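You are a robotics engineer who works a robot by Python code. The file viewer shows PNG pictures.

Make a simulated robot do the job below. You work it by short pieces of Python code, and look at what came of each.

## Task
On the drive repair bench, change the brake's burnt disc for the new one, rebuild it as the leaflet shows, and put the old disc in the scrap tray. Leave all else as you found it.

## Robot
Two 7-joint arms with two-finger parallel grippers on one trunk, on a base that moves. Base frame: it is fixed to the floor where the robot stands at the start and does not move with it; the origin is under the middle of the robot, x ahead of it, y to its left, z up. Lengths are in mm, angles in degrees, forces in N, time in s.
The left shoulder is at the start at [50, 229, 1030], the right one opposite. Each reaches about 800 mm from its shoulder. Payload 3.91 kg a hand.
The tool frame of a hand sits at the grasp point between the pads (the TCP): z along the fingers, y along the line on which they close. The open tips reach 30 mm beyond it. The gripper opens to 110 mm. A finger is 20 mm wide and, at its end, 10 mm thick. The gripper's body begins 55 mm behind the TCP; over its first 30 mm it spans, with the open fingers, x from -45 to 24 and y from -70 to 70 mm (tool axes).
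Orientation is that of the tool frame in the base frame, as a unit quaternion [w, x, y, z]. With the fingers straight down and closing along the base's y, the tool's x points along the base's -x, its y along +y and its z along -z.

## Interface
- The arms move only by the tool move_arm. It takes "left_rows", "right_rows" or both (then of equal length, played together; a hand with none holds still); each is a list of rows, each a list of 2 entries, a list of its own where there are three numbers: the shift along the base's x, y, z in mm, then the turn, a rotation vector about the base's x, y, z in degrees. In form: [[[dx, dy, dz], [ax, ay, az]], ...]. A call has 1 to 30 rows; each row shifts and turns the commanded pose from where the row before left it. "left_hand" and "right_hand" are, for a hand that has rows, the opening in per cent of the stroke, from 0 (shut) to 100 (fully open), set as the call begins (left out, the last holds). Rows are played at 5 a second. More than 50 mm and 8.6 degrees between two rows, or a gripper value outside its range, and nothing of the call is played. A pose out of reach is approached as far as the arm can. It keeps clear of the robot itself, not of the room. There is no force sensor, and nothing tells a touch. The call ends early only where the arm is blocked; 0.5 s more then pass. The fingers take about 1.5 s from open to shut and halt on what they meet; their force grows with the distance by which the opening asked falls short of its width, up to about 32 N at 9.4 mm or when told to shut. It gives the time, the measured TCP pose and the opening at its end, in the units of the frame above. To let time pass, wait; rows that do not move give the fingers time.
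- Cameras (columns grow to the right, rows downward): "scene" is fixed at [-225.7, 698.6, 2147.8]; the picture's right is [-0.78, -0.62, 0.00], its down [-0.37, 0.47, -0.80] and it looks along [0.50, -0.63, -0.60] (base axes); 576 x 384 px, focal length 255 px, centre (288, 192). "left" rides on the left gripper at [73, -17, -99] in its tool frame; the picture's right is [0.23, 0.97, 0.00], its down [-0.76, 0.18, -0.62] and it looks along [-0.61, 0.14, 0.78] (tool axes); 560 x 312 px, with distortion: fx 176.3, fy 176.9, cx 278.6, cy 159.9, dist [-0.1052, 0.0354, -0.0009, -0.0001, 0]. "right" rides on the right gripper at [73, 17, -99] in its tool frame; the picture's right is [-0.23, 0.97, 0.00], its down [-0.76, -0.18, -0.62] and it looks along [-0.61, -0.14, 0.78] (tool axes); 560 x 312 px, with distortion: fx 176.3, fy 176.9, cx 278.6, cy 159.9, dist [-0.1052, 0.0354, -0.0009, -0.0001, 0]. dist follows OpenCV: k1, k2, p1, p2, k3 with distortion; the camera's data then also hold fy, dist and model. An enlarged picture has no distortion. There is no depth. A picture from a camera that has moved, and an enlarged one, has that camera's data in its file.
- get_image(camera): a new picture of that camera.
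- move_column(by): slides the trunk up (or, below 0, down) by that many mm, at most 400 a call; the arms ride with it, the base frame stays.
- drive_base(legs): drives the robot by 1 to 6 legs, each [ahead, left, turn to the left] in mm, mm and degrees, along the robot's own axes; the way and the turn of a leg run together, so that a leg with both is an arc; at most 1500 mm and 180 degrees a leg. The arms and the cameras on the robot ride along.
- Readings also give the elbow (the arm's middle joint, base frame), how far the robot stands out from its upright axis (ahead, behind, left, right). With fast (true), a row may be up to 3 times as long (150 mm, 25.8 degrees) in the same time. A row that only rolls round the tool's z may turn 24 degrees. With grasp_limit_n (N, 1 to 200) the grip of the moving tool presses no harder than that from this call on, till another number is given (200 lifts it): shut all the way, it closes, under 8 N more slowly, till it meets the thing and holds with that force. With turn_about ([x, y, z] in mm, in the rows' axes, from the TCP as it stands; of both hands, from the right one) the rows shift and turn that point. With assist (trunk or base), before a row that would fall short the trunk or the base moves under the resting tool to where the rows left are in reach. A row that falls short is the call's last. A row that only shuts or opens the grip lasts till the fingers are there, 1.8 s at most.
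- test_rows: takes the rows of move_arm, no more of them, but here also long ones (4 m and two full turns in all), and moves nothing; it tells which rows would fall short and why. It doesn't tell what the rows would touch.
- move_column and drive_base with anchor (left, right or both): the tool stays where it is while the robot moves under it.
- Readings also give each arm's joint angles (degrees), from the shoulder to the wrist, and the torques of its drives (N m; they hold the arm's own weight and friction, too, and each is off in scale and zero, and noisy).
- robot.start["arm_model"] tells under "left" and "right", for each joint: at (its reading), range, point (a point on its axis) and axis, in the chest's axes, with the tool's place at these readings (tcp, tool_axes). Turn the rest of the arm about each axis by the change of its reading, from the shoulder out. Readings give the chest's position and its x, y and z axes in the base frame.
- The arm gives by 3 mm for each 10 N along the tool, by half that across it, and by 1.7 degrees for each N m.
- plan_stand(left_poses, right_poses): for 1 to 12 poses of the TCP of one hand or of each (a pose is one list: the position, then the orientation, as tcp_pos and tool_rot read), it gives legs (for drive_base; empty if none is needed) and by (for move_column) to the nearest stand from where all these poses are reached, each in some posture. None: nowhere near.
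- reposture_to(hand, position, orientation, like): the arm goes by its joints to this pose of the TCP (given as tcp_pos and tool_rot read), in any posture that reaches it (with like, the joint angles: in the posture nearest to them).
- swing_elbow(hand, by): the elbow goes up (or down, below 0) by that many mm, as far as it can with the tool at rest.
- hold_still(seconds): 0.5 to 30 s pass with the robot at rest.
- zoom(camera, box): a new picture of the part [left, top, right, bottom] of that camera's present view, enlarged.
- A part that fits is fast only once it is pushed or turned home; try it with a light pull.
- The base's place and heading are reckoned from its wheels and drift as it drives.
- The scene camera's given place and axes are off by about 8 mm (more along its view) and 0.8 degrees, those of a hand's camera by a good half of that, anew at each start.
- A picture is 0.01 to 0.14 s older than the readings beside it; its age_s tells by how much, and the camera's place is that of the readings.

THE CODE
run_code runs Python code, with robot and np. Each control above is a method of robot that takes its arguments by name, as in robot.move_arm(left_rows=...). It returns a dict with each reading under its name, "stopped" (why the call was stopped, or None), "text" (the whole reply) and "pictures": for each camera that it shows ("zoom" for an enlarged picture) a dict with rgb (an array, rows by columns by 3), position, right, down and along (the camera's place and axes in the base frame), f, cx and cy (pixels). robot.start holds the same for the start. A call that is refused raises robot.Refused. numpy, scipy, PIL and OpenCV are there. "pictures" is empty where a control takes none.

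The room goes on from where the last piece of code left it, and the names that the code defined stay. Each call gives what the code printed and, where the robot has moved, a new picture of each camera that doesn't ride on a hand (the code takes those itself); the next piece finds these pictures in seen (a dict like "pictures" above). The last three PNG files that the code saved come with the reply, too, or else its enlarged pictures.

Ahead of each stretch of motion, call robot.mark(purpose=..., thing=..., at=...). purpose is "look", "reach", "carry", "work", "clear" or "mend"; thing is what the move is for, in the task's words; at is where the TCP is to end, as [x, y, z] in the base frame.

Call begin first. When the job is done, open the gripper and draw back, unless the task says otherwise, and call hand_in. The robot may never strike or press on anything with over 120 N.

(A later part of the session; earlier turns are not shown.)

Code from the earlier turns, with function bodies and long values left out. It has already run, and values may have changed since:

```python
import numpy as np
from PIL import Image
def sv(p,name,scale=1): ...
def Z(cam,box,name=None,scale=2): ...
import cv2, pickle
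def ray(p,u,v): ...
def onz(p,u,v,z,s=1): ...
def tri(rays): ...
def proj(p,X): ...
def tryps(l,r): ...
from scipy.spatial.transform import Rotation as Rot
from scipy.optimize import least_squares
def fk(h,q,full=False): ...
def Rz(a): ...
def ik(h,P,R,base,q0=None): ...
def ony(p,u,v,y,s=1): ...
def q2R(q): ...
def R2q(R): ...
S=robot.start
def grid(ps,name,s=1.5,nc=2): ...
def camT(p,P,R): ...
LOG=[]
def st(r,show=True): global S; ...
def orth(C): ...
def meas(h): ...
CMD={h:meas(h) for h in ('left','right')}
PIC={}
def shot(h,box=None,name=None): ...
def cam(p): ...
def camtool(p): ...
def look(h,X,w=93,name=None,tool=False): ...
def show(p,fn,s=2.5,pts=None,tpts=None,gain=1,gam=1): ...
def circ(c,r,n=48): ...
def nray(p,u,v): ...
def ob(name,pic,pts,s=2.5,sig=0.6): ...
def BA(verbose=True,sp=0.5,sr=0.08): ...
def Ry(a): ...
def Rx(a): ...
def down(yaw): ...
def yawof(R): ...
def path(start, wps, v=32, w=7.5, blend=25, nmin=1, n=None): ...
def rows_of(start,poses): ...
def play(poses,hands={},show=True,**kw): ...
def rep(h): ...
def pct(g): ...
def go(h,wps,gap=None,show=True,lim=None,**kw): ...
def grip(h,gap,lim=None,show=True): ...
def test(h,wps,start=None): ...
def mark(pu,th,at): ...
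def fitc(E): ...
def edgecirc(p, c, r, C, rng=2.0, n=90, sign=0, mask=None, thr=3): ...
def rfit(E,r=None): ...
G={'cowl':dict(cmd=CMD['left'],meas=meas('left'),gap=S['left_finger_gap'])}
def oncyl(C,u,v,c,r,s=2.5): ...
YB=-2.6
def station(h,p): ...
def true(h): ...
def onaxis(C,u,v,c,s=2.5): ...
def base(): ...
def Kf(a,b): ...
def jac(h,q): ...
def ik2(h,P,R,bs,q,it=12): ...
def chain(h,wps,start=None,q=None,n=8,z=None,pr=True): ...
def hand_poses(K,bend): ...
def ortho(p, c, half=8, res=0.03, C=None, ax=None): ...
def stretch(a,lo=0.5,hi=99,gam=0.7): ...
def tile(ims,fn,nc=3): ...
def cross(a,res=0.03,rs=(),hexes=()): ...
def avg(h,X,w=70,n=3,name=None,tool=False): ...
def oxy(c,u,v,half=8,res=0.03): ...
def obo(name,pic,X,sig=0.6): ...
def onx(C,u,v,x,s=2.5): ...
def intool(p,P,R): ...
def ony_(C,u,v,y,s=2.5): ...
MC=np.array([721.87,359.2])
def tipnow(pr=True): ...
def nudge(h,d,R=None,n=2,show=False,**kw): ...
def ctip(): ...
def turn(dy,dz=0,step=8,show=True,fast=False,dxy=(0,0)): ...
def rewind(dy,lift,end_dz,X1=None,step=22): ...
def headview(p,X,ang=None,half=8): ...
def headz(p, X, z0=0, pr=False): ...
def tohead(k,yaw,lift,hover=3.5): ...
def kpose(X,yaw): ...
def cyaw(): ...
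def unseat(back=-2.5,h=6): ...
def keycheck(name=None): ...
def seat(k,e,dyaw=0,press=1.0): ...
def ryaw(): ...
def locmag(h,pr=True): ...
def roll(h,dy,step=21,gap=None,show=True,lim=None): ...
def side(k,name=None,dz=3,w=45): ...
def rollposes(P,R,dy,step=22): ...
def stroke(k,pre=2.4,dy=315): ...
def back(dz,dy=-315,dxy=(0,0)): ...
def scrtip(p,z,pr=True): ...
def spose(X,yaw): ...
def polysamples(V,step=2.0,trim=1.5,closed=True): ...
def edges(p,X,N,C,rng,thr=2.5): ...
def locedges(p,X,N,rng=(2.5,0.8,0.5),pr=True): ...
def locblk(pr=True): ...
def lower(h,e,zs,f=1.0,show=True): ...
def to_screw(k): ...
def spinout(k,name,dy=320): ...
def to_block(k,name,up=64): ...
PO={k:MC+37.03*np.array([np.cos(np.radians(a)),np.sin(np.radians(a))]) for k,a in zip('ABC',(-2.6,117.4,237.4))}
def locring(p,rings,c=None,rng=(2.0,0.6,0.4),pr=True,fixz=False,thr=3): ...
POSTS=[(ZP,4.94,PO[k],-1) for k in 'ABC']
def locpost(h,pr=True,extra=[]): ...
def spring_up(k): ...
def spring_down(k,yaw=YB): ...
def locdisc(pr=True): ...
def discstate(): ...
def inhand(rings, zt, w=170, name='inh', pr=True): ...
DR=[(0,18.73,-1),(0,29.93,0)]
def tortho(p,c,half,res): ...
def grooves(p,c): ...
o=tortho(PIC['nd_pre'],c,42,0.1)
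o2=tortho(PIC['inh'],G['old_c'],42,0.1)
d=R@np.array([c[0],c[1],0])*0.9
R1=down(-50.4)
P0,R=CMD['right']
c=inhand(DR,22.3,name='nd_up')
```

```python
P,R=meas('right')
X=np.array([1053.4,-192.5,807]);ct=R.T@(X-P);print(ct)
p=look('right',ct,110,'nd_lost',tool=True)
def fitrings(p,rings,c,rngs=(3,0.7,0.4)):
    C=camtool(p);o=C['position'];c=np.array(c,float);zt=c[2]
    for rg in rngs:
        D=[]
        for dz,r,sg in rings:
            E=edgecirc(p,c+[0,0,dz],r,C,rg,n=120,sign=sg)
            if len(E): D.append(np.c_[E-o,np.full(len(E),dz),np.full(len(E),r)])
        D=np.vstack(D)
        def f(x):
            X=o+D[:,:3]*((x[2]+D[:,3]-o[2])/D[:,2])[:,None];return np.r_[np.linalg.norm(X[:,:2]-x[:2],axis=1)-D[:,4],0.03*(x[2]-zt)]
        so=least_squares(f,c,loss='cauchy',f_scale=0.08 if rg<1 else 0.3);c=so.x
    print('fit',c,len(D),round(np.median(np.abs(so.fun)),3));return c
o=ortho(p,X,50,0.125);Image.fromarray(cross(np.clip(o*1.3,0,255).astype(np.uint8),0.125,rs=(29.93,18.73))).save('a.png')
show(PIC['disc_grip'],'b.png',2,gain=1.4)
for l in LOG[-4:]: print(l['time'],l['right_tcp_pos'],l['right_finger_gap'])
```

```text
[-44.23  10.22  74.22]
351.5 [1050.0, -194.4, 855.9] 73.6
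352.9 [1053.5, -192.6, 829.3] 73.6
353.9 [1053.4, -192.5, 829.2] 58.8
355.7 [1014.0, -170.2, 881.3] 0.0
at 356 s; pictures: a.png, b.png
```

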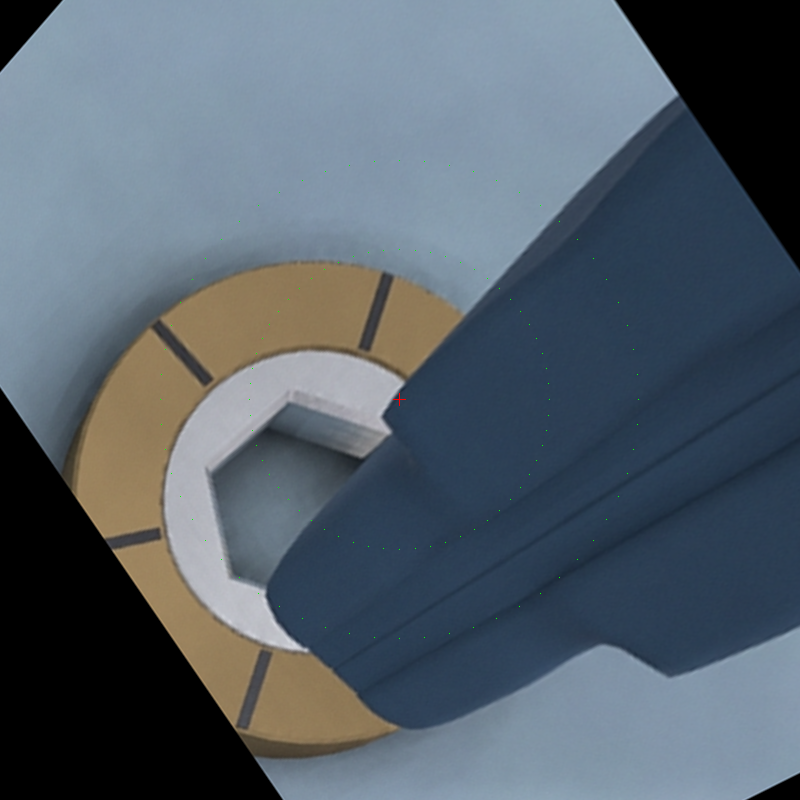

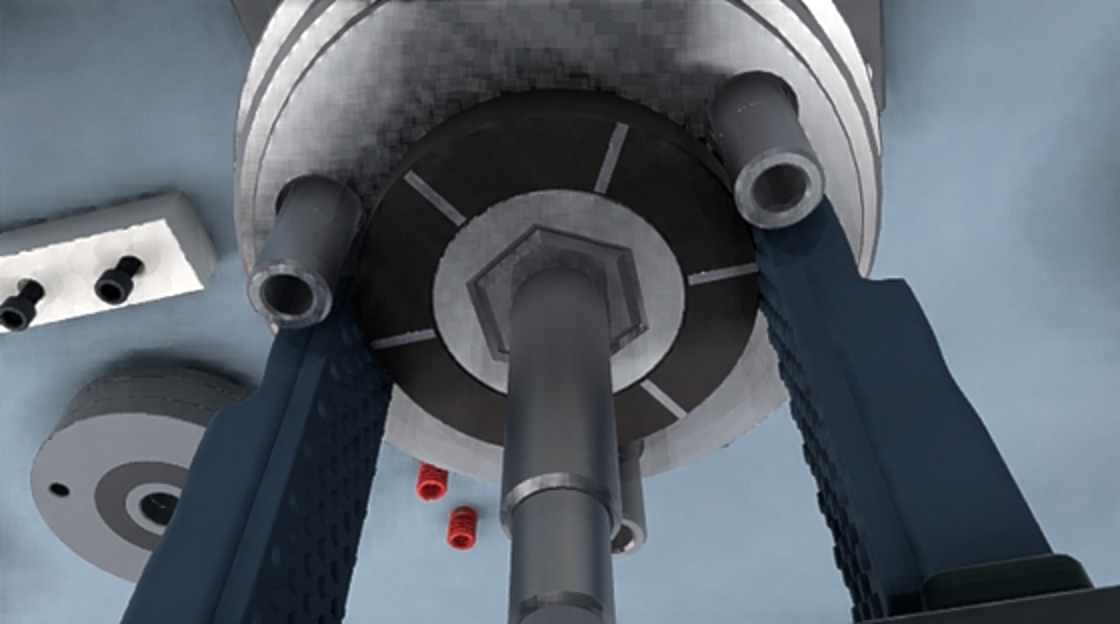

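```python
for l in LOG[-24:]: print(l['time'],l['right_tcp_pos'],l['right_finger_gap'],l['right_joint torques'])
X=np.array([1053.4-12.6,-192.5+10.6,807]);ct=R.T@(X-P)
c=fitrings(p,DR,ct);print(P+R@c, grooves(p,c))
cn=c.copy()
p=look('right',[0,0,20],120,'tips',tool=True);show(p,'a.png',2,gain=2,gam=0.8,tpts=[[10,0,z] for z in (10,15,20,25,30)])
show(PIC['od_down'],'b.png',2,gain=2.2,gam=0.8,tpts=[[x,s*29.3,z] for z in (10,15,20,25,30) for s in (1,-1) for x in (10,-10)])
```

```text
317.5 [722.4, 359.0, 991.4] 107.2 [13.06, -1.83, 6.54, 0.11, -0.2, -0.09, 0.15]
318.6 [722.3, 359.1, 991.5] 93.4 [13.4, -1.6, 6.65, 0.25, -0.07, -0.05, 0.12]
320.5 [721.6, 358.2, 1006.0] 93.4 [14.36, -0.79, 7.26, -0.41, -0.02, 0.06, 0.06]
324.6 [636.0, 197.7, 835.2] 93.4 [9.49, -1.2, 5.04, 2.34, -0.28, -0.19, 0.05]
326.1 [634.8, 197.7, 858.9] 107.3 [10.52, -0.94, 5.52, 2.33, -0.11, -0.03, 0.08]
329.2 [722.0, 358.8, 1021.2] 72.6 [13.22, -0.29, 6.45, 0.25, -0.1, -0.03, 0.14]
330.7 [723.2, 358.9, 985.7] 72.6 [13.24, -2.0, 6.29, 0.05, -0.12, -0.05, 0.08]
331.7 [723.2, 359.1, 985.7] 58.5 [13.17, -1.61, 6.37, 0.18, -0.09, 0.01, 0.08]
333.9 [724.0, 358.5, 999.0] 13.9 [13.38, -1.59, 5.93, -0.25, 0.09, 0.34, 0.05]
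335.0 [722.7, 357.8, 1000.5] 72.1 [13.08, -1.55, 6.37, 0.08, -0.11, 0.04, 0.12]
336.0 [721.1, 359.1, 985.9] 72.1 [12.9, -1.68, 6.09, 0.41, -0.12, -0.03, 0.15]
337.1 [721.1, 359.2, 985.9] 58.6 [13.28, -1.6, 6.3, 0.09, -0.09, -0.01, 0.08]
337.8 [721.1, 358.6, 986.3] 58.6 [13.49, -1.77, 6.8, 0.21, -0.04, 0.08, 0.12]
338.5 [722.3, 359.0, 987.5] 58.6 [13.24, -1.99, 6.65, 0.17, -0.01, 0.03, 0.07]
339.4 [721.1, 359.1, 990.2] 58.6 [13.85, -1.29, 6.79, 0.37, -0.01, -0.07, 0.03]
340.5 [720.9, 358.4, 996.9] 58.6 [13.44, -1.6, 6.59, -0.09, -0.05, 0.1, 0.14]
345.4 [935.8, -92.2, 965.7] 58.6 [12.7, 1.48, 6.23, 0.68, -0.23, -0.11, 0.17]
347.2 [936.2, -93.2, 867.5] 58.6 [12.43, 0.59, 6.24, 0.06, -0.16, -0.05, 0.1]
348.4 [935.0, -91.5, 831.3] 58.6 [12.28, 2.46, 6.16, 1.03, -0.13, 0.08, 0.13]
349.0 [934.9, -91.5, 831.3] 72.9 [12.74, 1.7, 6.3, 0.34, -0.09, 0.0, 0.1]
351.5 [1050.0, -194.4, 855.9] 73.6 [15.9, -0.24, 3.03, 0.21, 0.05, -0.05, 0.06]
352.9 [1053.5, -192.6, 829.3] 73.6 [16.59, 0.37, 1.37, 0.55, -0.08, 0.09, 0.12]
353.9 [1053.4, -192.5, 829.2] 58.8 [16.56, 0.56, 1.58, 0.44, -0.05, -0.01, 0.1]
355.7 [1014.0, -170.2, 881.3] 0.0 [15.11, 0.23, 5.15, 0.23, -0.09, 0.04, 0.06]
fit [-27.93   9.19  73.6 ] 129 0.038
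[1040.65 -182.28  807.65] [ 10.84   6.06   5.72  18.66 -11.46   5.7 ]
at 356 s; pictures: a.png, b.png
```

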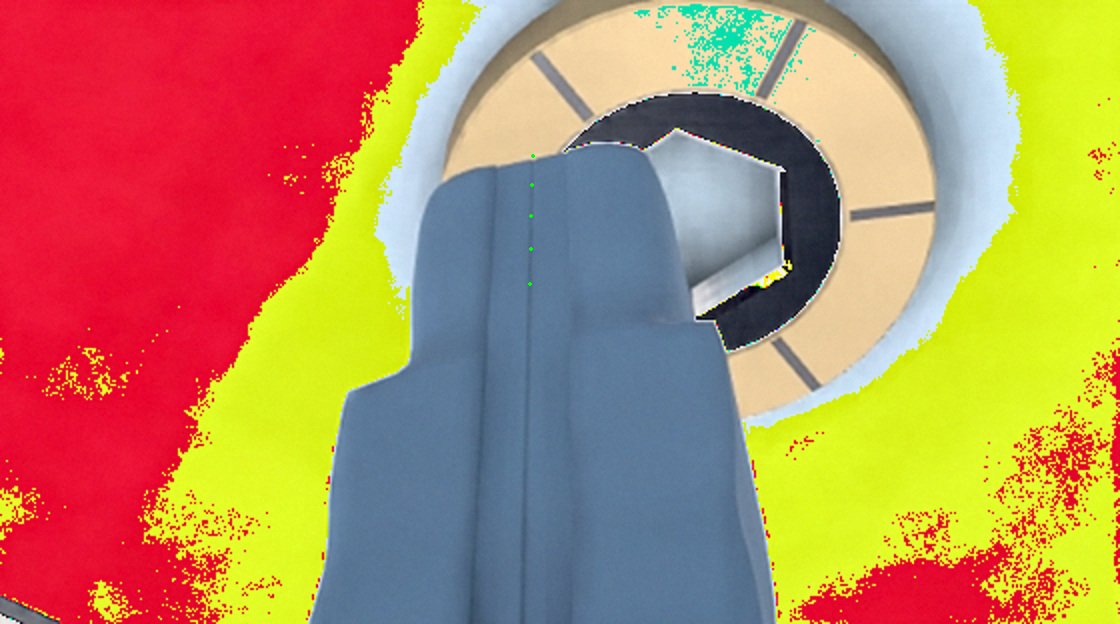

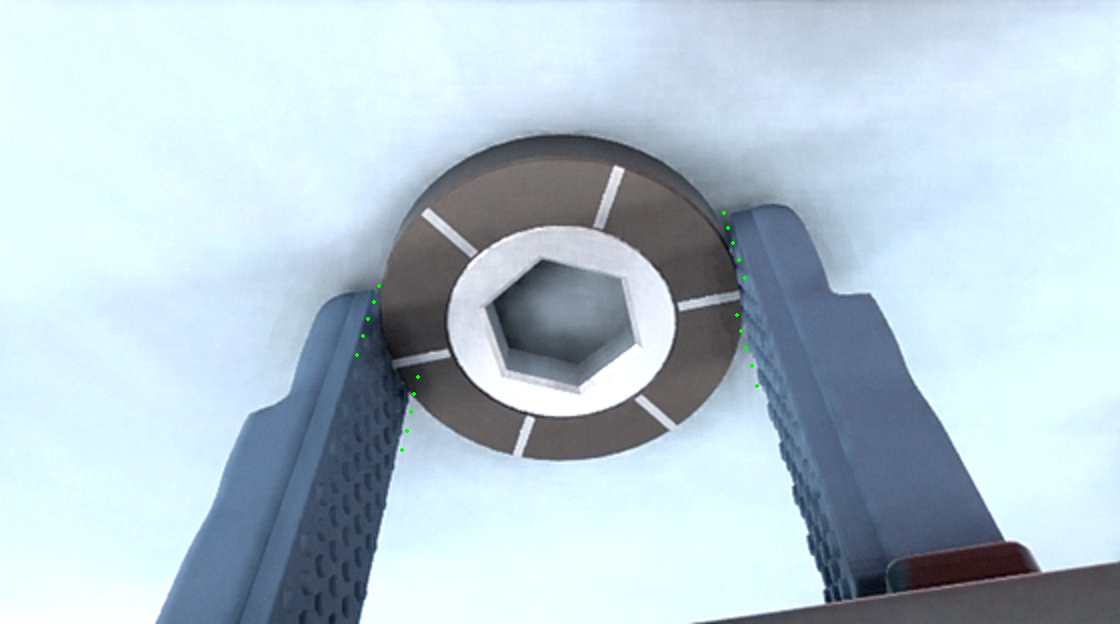

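```python
P0,R=CMD['right'];Pm,Rm=meas('right')
d=Rm@cn;T=P0+d+[0,0,21.1]
print(T)
mark('mend','new disc',T)
R1=down(-47.7)
go('right',[(T+[0,0,28],R1,9),(T+[0,0,5],R1,9)],gap=74,blend=5)
c=inhand(DR,26.1,name='nd_pre2');print(grooves(PIC['nd_pre2'],c).mean())
show(PIC['nd_pre2'],'a.png',2,gain=1.4)
```

```text
[1040.06 -180.11  827.75]
t357.8 right P[1039.5 -183.2  832.5] err[-0.56 -3.09 -0.25] rerr[-0.05 -0.1  -0.05] yaw-47.8 gap74.0 q[77.8, 40.7, -78.7, 34.1, -98.1, 84.1, -129.2] tq[15.42, 1.78, 3.69, 0.86, -0.06, 0.02, 0.12] cz1103.9
in hand [ 0.63  1.83 24.28] 202 0.044
0.2745883579131381
at 358 s; pictures: scene, a.png
```

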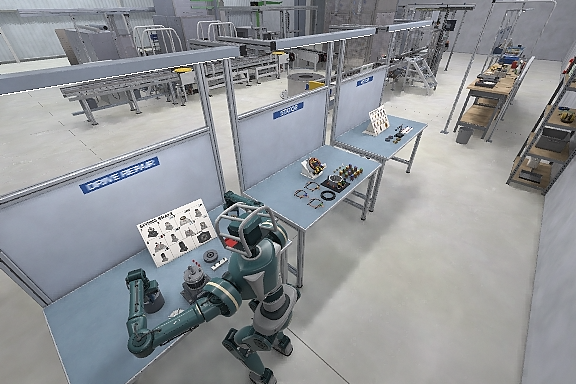

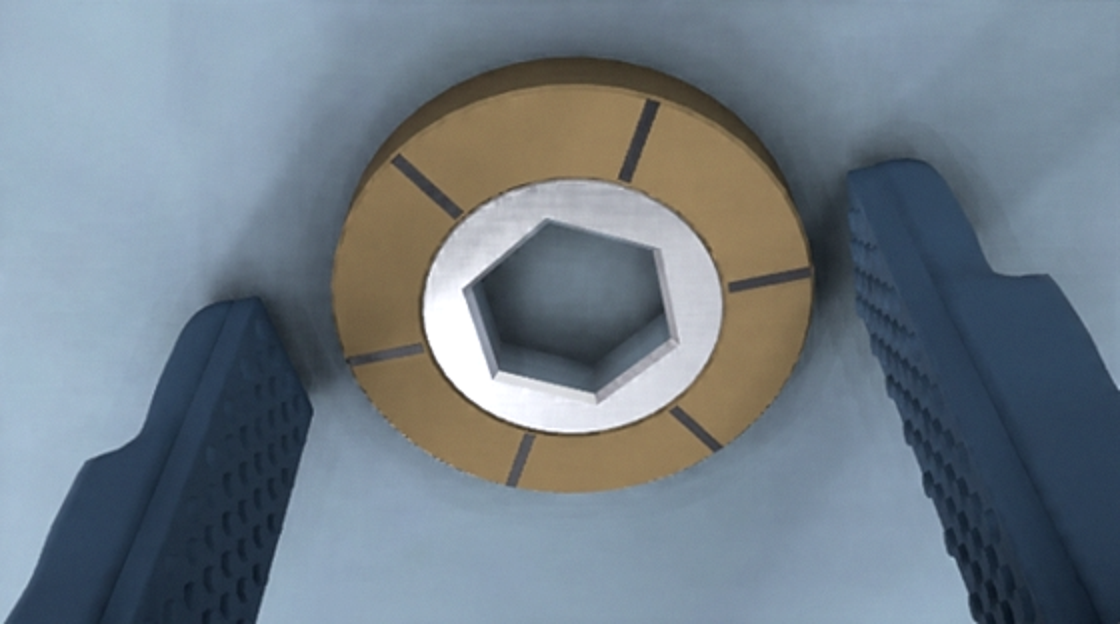

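```python
P0,R=CMD['right'];d=R@np.array([c[0],c[1],0])*0.9;R1=down(-48.0)
mark('mend','new disc',P0+d+[0,0,-3.6])
r=play({'right':[(P0+d*f+[0,0,z],R1) for f,z in ((1,-1.8),(1,-3.6))]})
c=inhand(DR,21,name='nd_pre2');print(grooves(PIC['nd_pre2'],c).mean())
```

```text
t358.4 right P[1039.7 -180.9  830.4] err[-1.19 -2.32  1.25] rerr[-0.1   0.05 -0.16] yaw-48.2 gap74.0 q[77.7, 40.0, -78.7, 33.3, -98.1, 83.9, -128.9] tq[15.73, 0.62, 3.6, 0.12, -0.14, -0.08, 0.13] cz1103.9
in hand [-0.55 -0.58 22.3 ] 204 0.045
-0.22202342346438186
at 358 s; pictures: scene, 870_zoom.png
```

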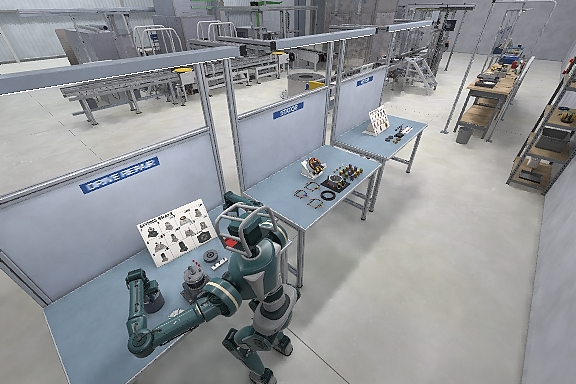

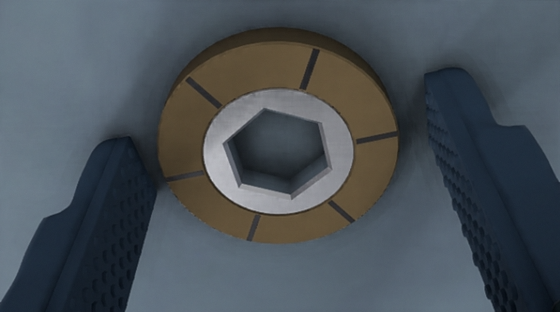

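```python
def disc5(name='d5',c0=(0,0,22.3),pr=True,rings=None,w=170):
    rings=rings or DR
    p=look('right',[0,0,c0[2]],w,name,tool=True);C=camtool(p);o=C['position'];x=np.r_[c0,0,0].astype(float)
    for rg in (2.5,1.0,0.6,0.4):
        Rt=Rot.from_rotvec(np.radians([x[3],x[4],0])).as_matrix()
        Cl=dict(C);Cl['position']=Rt.T@(o-x[:3])
        for k in ('right','down','along'): Cl[k]=Rt.T@C[k]
        D=[]
        for dz,r,sg in rings:
            E=edgecirc(p,[0,0,dz],r,Cl,rg,n=120,sign=sg)
            if len(E): D.append(np.c_[E@Rt.T+x[:3]-o,np.full(len(E),dz),np.full(len(E),r)])
        D=np.vstack(D)
        def f(y):
            Rt=Rot.from_rotvec(np.radians([y[3],y[4],0])).as_matrix();ol=Rt.T@(o-y[:3]);d=D[:,:3]@Rt
            X=ol+d*((D[:,3]-ol[2])/d[:,2])[:,None];return np.r_[np.linalg.norm(X[:,:2],axis=1)-D[:,4],0.02*(y[2]-c0[2])]
        so=least_squares(f,x,loss='cauchy',f_scale=0.08 if rg<1 else 0.3);x=so.x
    if pr: print('disc5',x,len(D),round(np.median(np.abs(so.fun)),3),'hex',np.round(np.median(grooves(p,x[:3])),2))
    return x
x0=disc5('d5a')
P0,R=CMD['right']
mark('mend','new disc',P0+[0,0,1.0])
play({'right':[(P0+[0,0,1.0],R)]},show=False)
grip('right',0)
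x1=disc5('d5b')
grid([PIC['d5a'],PIC['d5b']],'a.png',1.6,2)
```

```text
disc5 [-0.49 -0.56 22.18 -0.12  0.14] 204 0.045 hex -0.22
t359.7 right P[1040.1 -181.2  830.5] err[-0.79 -2.62  0.35] rerr[-0.1   0.05 -0.16] yaw-48.2 gap58.6 q[77.7, 40.0, -78.6, 33.1, -98.0, 83.9, -129.0] tq[15.61, 1.5, 3.58, -0.14, -0.09, 0.07, 0.09] cz1103.8
disc5 [ 1.02 -0.01 22.07 -0.21  0.08] 209 0.046 hex -0.31
at 360 s; pictures: scene, a.png
```

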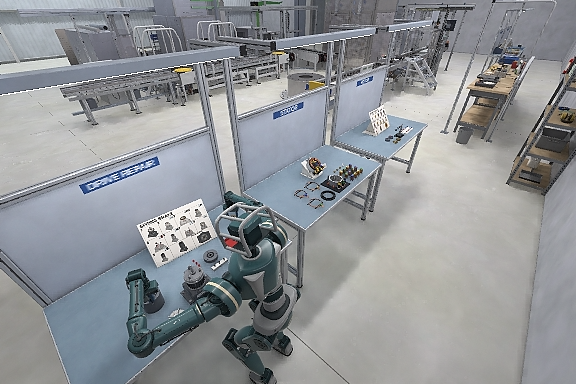

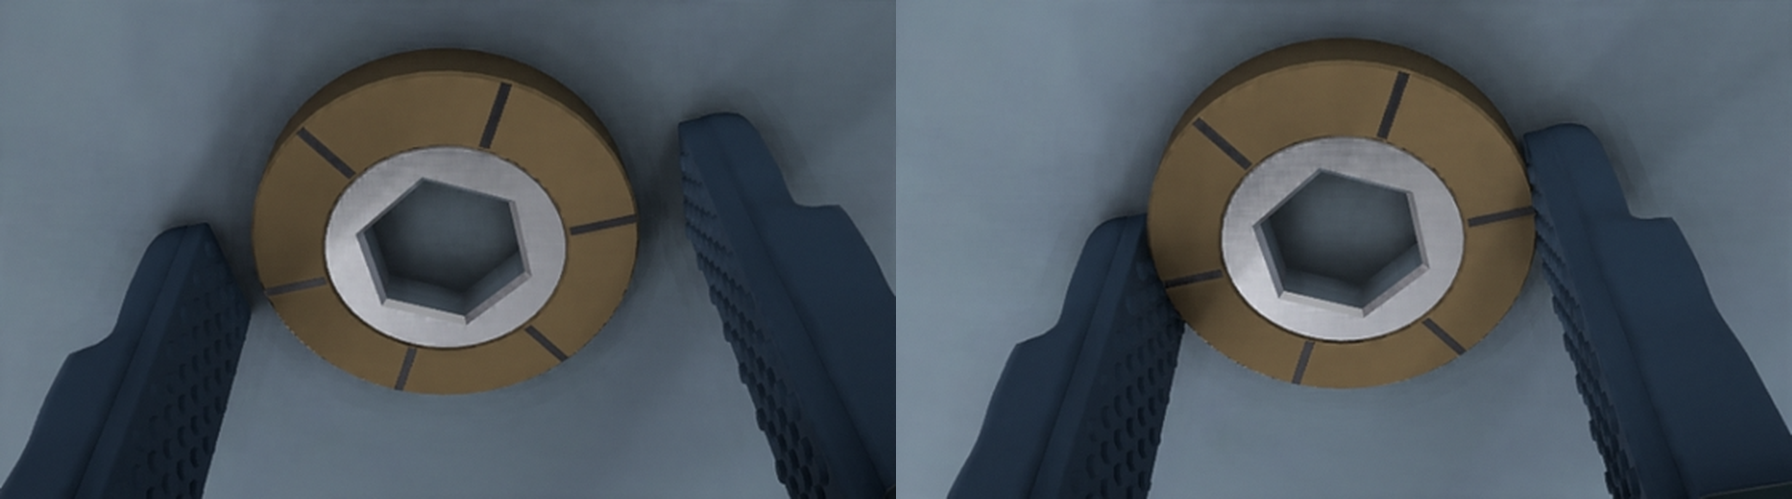

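```python
x2=disc5('d5c',x1[:3])
st(robot.hold_still(seconds=0.5),False);rep('right')
x3=disc5('d5d',x2[:3])
grid([PIC['d5c'],PIC['d5d']],'a.png',1.6,2)
```

```text
disc5 [ 1.04 -0.01 22.08 -0.16  0.17] 207 0.043 hex -0.31
t360.2 right P[1040.  -181.2  830.5] err[-0.89 -2.62  0.35] rerr[-0.1   0.05 -0.16] yaw-48.2 gap58.6 q[77.7, 40.0, -78.6, 33.1, -98.0, 83.9, -129.0] tq[15.8, 1.74, 3.71, 0.61, -0.08, 0.07, 0.1] cz1103.8
disc5 [ 1.05 -0.   22.06 -0.15  0.19] 207 0.045 hex -0.29
at 360 s; pictures: scene, a.png
```

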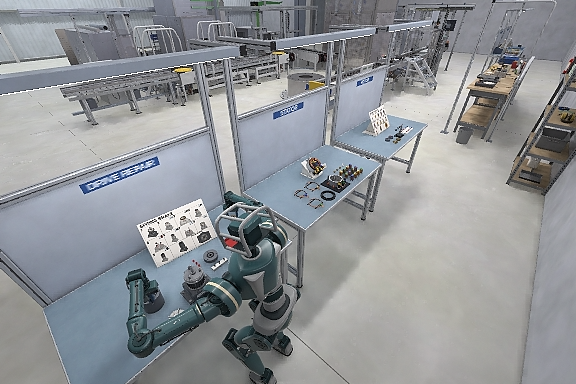

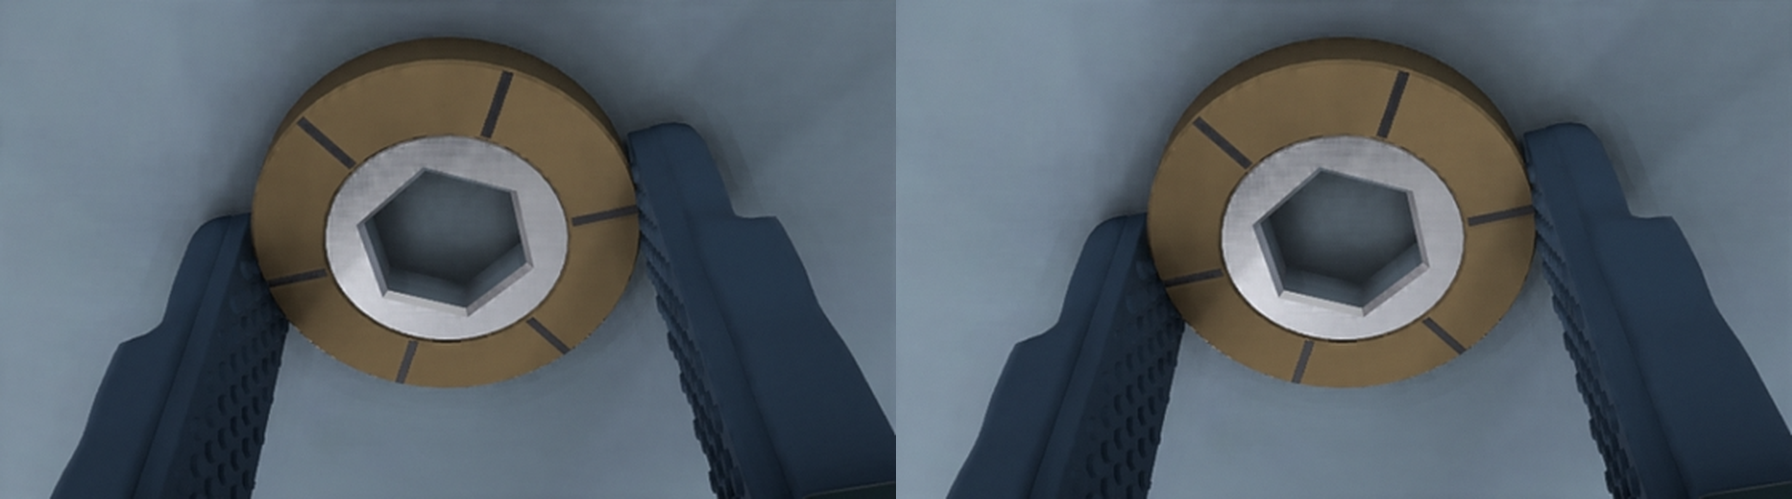

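```python
P0,R=CMD['right']
mark('mend','new disc',P0+[0,0,5])
play({'right':[(P0+[0,0,z],R) for z in (2,5)]})
x4=disc5('d5e',x3[:3])
show(PIC['d5e'],'a.png',2)
```

```text
t360.9 right P[1041.1 -182.   834.8] err[ 0.21 -3.42 -0.35] rerr[-0.1   0.05 -0.16] yaw-48.2 gap58.6 q[78.2, 40.3, -78.7, 33.7, -98.1, 84.5, -128.7] tq[16.29, 1.71, 3.33, 0.48, -0.11, 0.08, 0.1] cz1103.8
disc5 [ 1.08  0.   22.03 -0.2   0.18] 206 0.051 hex -0.31
at 361 s; pictures: scene, a.png
```

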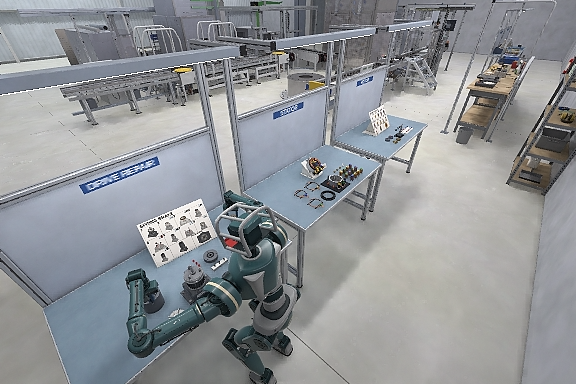

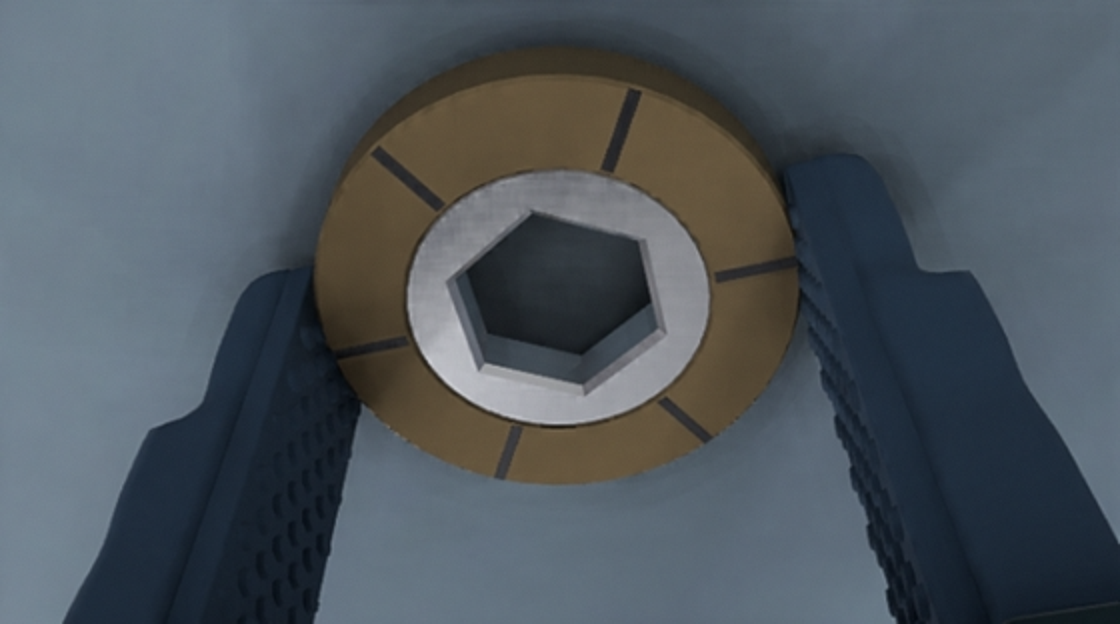

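```python
P0,R=CMD['right']
mark('carry','new disc',[*MC,985])
go('right',[(P0+[-4,2,6],down(-47),6),([985,-160,846],down(-34),12)],blend=4,w=3)
x5=disc5('d5f',x4[:3])
```

```text
t362.8 right P[ 985.5 -163.3  845.7] err[ 0.5 -3.3 -0.3] rerr[ 0.51  0.09 -0.08] yaw-34.1 gap58.6 q[75.6, 55.0, -78.4, 64.5, -96.9, 86.1, -126.8] tq[13.77, 2.0, 5.86, 0.89, -0.09, 0.07, 0.13] cz1103.8
disc5 [ 1.1   0.02 22.   -0.27  0.22] 210 0.056 hex -0.27
at 363 s; pictures: scene, 891_zoom.png
```

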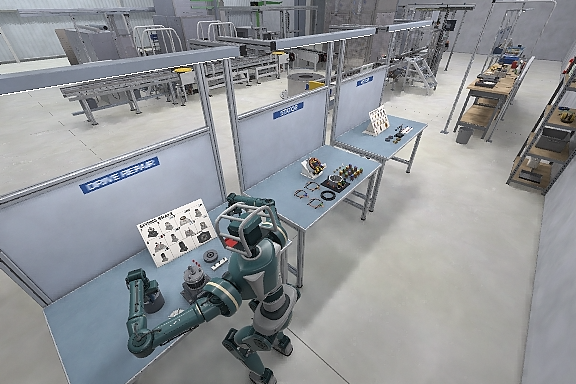

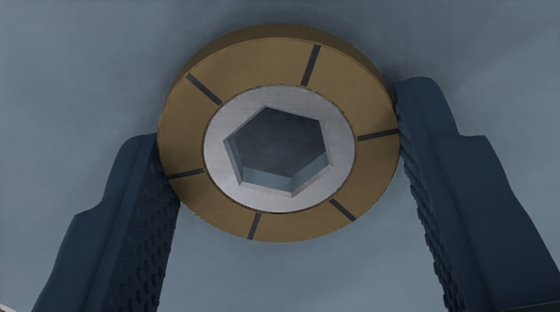

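```python
mark('carry','new disc',[*MC,985])
zl,zr=meas('left')[0][2],meas('right')[0][2]
r=robot.move_column(by=100);st(r)
for h in ('left','right'): CMD[h]=(CMD[h][0]+[0,0,99.],CMD[h][1])
x6=disc5('d5g',x5[:3])
rep('left');rep('right')
assert S['right_finger_gap']>57
Rr=down(YB-0.1);off=Rr@np.array([x6[0],x6[1],0])
T=np.array([*MC,1066])-off
print(T)
chain('right',[([880,0,1000],down(-22)),([790,220,1066],down(-8)),(T,Rr)])
```

```text
t 364.5 stopped None base [376.9, 177.4, 9.7] chest [378.4, 179.1, 1201.2]
  left [756.9, 583.9, 1062.4] rv [ -1.16  -3.48 -29.79] gap 4.5 q [89.6, 66.9, -80.0, 104.7, 92.6, -95.7, -1.8] tq [11.04, -2.13, 4.76, -0.26, 0.04, -0.06, -0.07]
  right [985.0, -164.0, 945.0] rv [  0.    -0.12 -34.19] gap 58.6 q [77.2, 55.3, -81.0, 64.9, -96.0, 85.5, -126.3] tq [14.33, 1.86, 5.9, 0.28, -0.09, 0.12, 0.19]
disc5 [ 1.08  0.01 21.98 -0.27  0.28] 209 0.062 hex -0.3
t364.5 left P[ 756.9  583.9 1062.4] err[ 0.9 -1.1 -2.6] rerr[-0.15  0.18  0.2 ] yaw-29.8 gap4.5 q[89.6, 66.9, -80.0, 104.7, 92.6, -95.7, -1.8] tq[11.04, -2.13, 4.76, -0.26, 0.04, -0.06, -0.07] cz1201.2
t364.5 right P[ 985. -164.  945.] err[ 0. -4.  0.] rerr[-0.03 -0.11 -0.19] yaw-34.2 gap58.6 q[77.2, 55.3, -81.0, 64.9, -96.0, 85.5, -126.3] tq[14.33, 1.86, 5.9, 0.28, -0.09, 0.12, 0.19] cz1201.2
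[ 722.95  359.14 1066.  ]
[  83.   55.  -83.  102.  -94.   92. -101.] err 0.0 margin 23 elbow [ 701.75 -241.97 1180.05]
[ 99.  22. -91. 102. -81.  91. -81.] err 0.0 margin 22 elbow [ 772.88  -80.1  1247.73]
[100.  -5. -90.  86. -80.  90. -77.] err 0.0 margin 18 elbow [ 758.65   60.57 1253.82]
at 364 s; pictures: scene, 895_zoom.png
```

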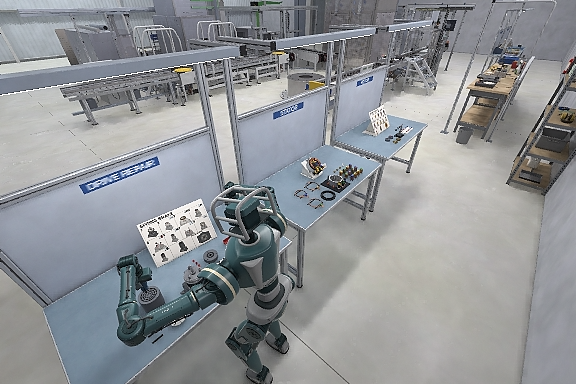

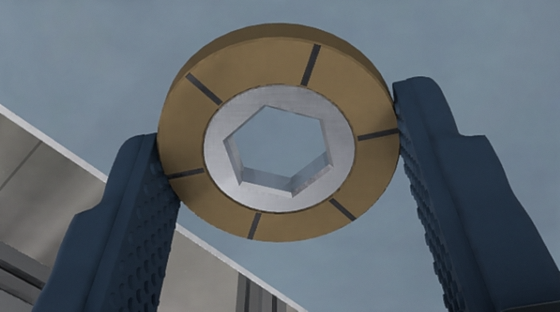

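```python
T=np.array([*MC,1060])-off+[0,1.5,0]
go('right',[([880,0,1000],down(-22)),([790,220,1066],down(-8)),(T+[4,-12,6],Rr),(T,Rr,10)],v=34,blend=12)
x7=disc5('d5h',x6[:3])
a=look('right',[*MC,985],190,'Rn1');b=look('left',[*MC,1000],150,'Ln1')
show(a,'a.png',2,pts=np.vstack([circ([*PO[k][:2],976.45],5,12) for k in PO]) if False else None);show(b,'b.png',2)
print(POSTS)
```

```text
t368.9 right P[ 723.5  358.7 1061.4] err[ 0.55 -1.94  1.4 ] rerr[ 0.11 -0.   -0.39] yaw-3.1 gap58.6 q[90.8, -5.1, -81.1, 86.1, -89.9, 98.7, -75.6] tq[12.79, -0.57, 6.44, -0.5, -0.17, -0.01, 0.1] cz1198.8
disc5 [ 1.31  0.04 21.8  -0.33  0.03] 220 0.065 hex -0.29
[(976.45, 4.94, array([758.86, 357.52]), -1), (976.45, 4.94, array([704.83, 392.08]), -1), (976.45, 4.94, array([701.92, 328.  ]), -1)]
at 369 s; pictures: scene, a.png, b.png
```

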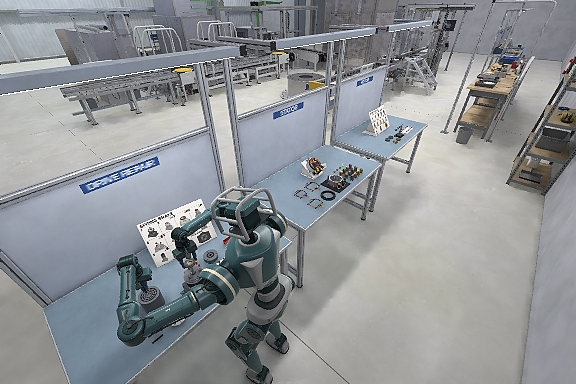

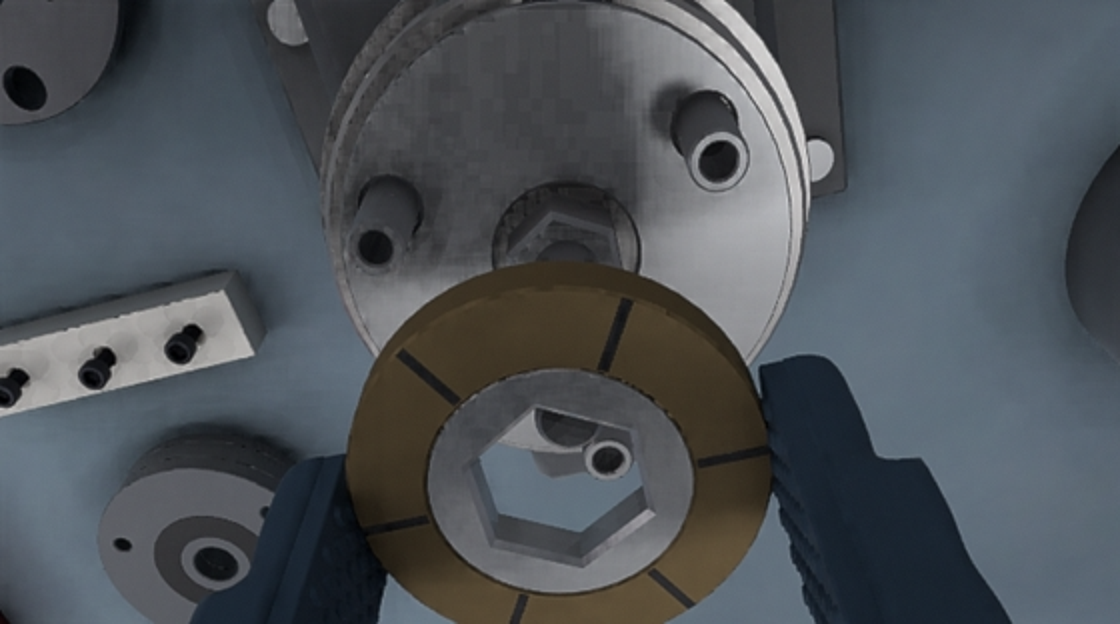

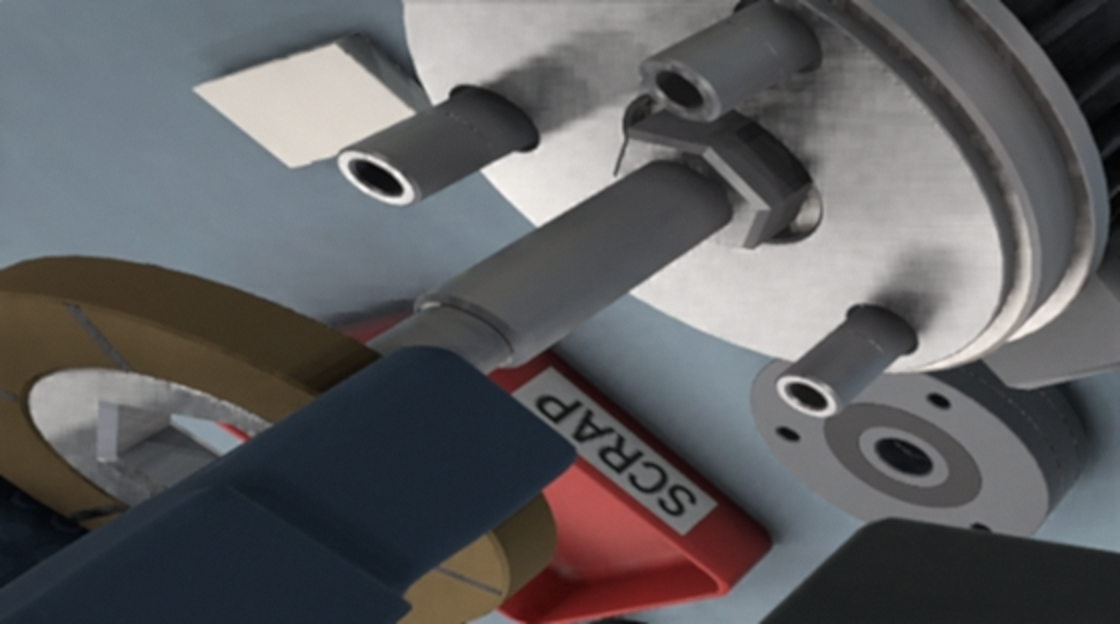

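```python
DC=np.array([1.07,0.0,22.05])
Pb,Rb=locpost('right')
p=PIC['post'];print('disc err',Pb+Rb@DC-[*MC,0],'yaw',yawof(Rb))
ims=[cross(np.clip(ortho(p,[*r_[2],976.45],8,0.04)*1.3,0,255).astype(np.uint8),0.04,rs=(4.94,3.0)) for r_ in POSTS]
ims.append(cross(np.clip(ortho(p,[*MC,963],20,0.1)*1.8,0,255).astype(np.uint8),0.1,hexes=[(22,YB),(20,YB)]))
Image.fromarray(np.hstack(ims)).save('a.png')
```

```text
loc right true-cmd [ 0.12 -3.13  3.04] true-read [-0.06 -1.39  1.48] n 81 med 0.08
disc err [   0.15   -1.6  1040.99] yaw -3.043580063097612
at 369 s; pictures: a.png
```

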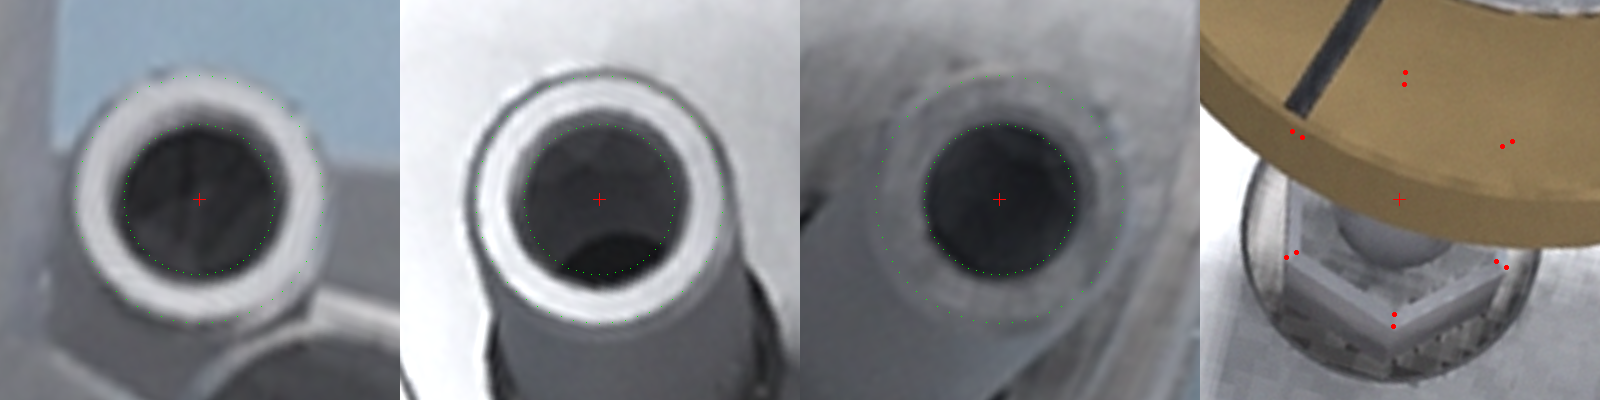

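```python
e=Pb+Rb@DC-[*MC,0];P0,R=CMD['right']
mark('carry','new disc',[*MC,985])
dz=1011-Pb[2]
play({'right':[(P0-np.array([e[0],e[1],0])*f*0.9+[0,0,dz*g],R) for f,g in ((0.8,0.06),(1,0.25),(1,0.5),(1,0.75),(1,0.92),(1,1))]})
Pb,Rb=locpost('right');p=PIC['post'];e=Pb+Rb@DC-[*MC,0];print('disc err',e,'yaw',yawof(Rb))
ims=[cross(np.clip(ortho(p,[*r_[2],976.45],8,0.04)*1.3,0,255).astype(np.uint8),0.04,rs=(4.94,3.0)) for r_ in POSTS]
Image.fromarray(np.hstack(ims)).save('a.png')
b=look('left',[*MC,975],130,'Ln1');grid([p,b],'b.png',1.6,2)
```

```text
t370.6 right P[ 723.2  359.2 1010.6] err[ 0.38 -2.88  2.64] rerr[ 0.11 -0.   -0.39] yaw-3.1 gap58.6 q[86.2, -4.7, -86.0, 87.0, -94.2, 94.1, -75.5] tq[12.86, -1.18, 6.44, 0.11, -0.12, -0.03, 0.1] cz1198.8
loc right true-cmd [-1.19 -3.03  1.91] true-read [-0.24 -0.4  -0.87] n 40 med 0.044
disc err [ -1.3   -0.05 987.82] yaw -3.07211263839622
at 371 s; pictures: scene, a.png, b.png
```

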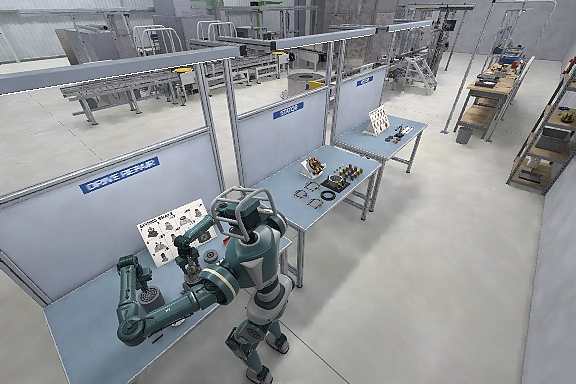

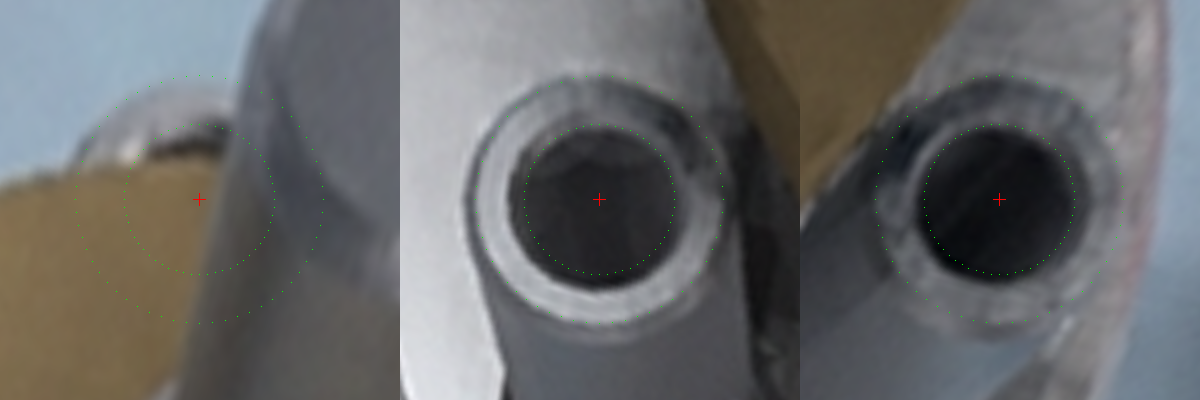

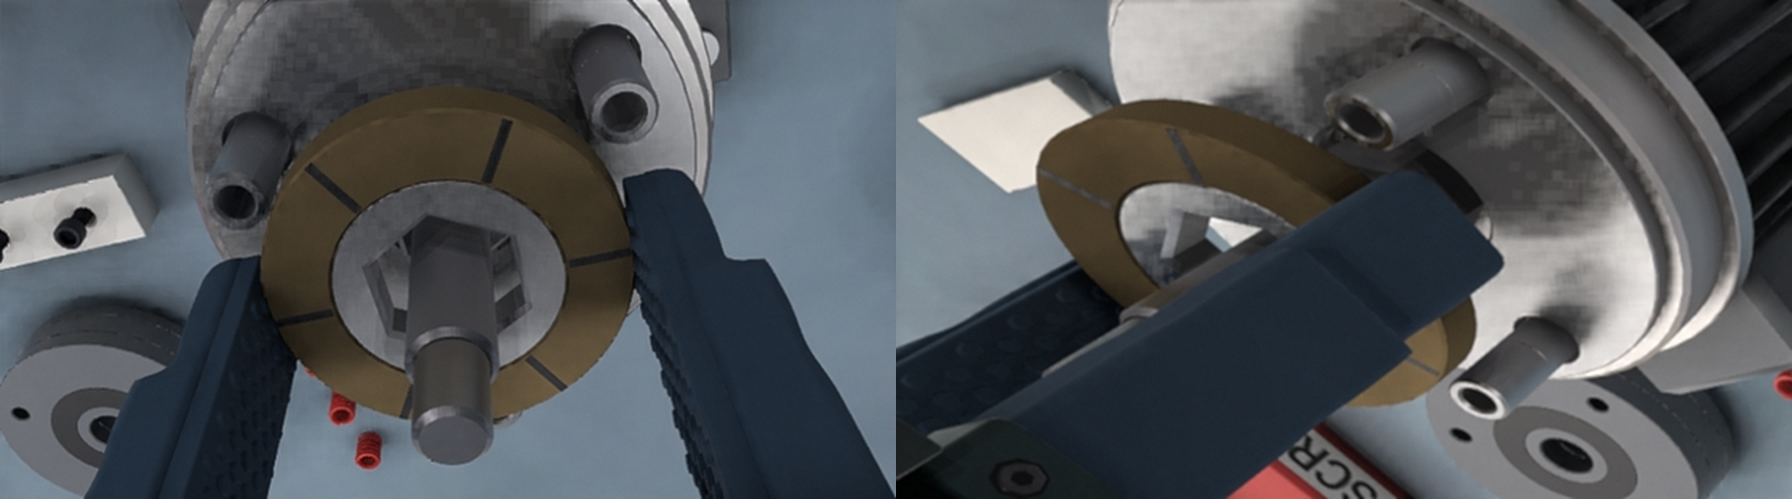

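```python
q=PIC['Rn1']
def radii(p,c,z,r,rng=1.0,sign=0,n=72,mask=None):
    E=edgecirc(p,[c[0],c[1],z],r,cam(p),rng,n=n,sign=sign,mask=mask);d=E[:,:2]-np.array(c[:2]);return np.degrees(np.arctan2(d[:,1],d[:,0]))%360,np.linalg.norm(d,axis=1)
ims=[cross(np.clip(ortho(x,[*MC,954.6],58,0.14)*1.3,0,255).astype(np.uint8),0.14,rs=(47,)) for x in (q,p)]
Image.fromarray(np.hstack(ims)).save('a.png')
ims=[cross(np.clip(ortho(x,[*MC,z],10,0.04)*1.5,0,255).astype(np.uint8),0.04,rs=rs) for x,z,rs in ((q,1022,(5.3,6)),(p,1022,(5.3,6)),(p,1008,(6,7.5)))]
Image.fromarray(np.hstack(ims)).save('b.png')
```

```text
at 371 s; pictures: a.png, b.png
```

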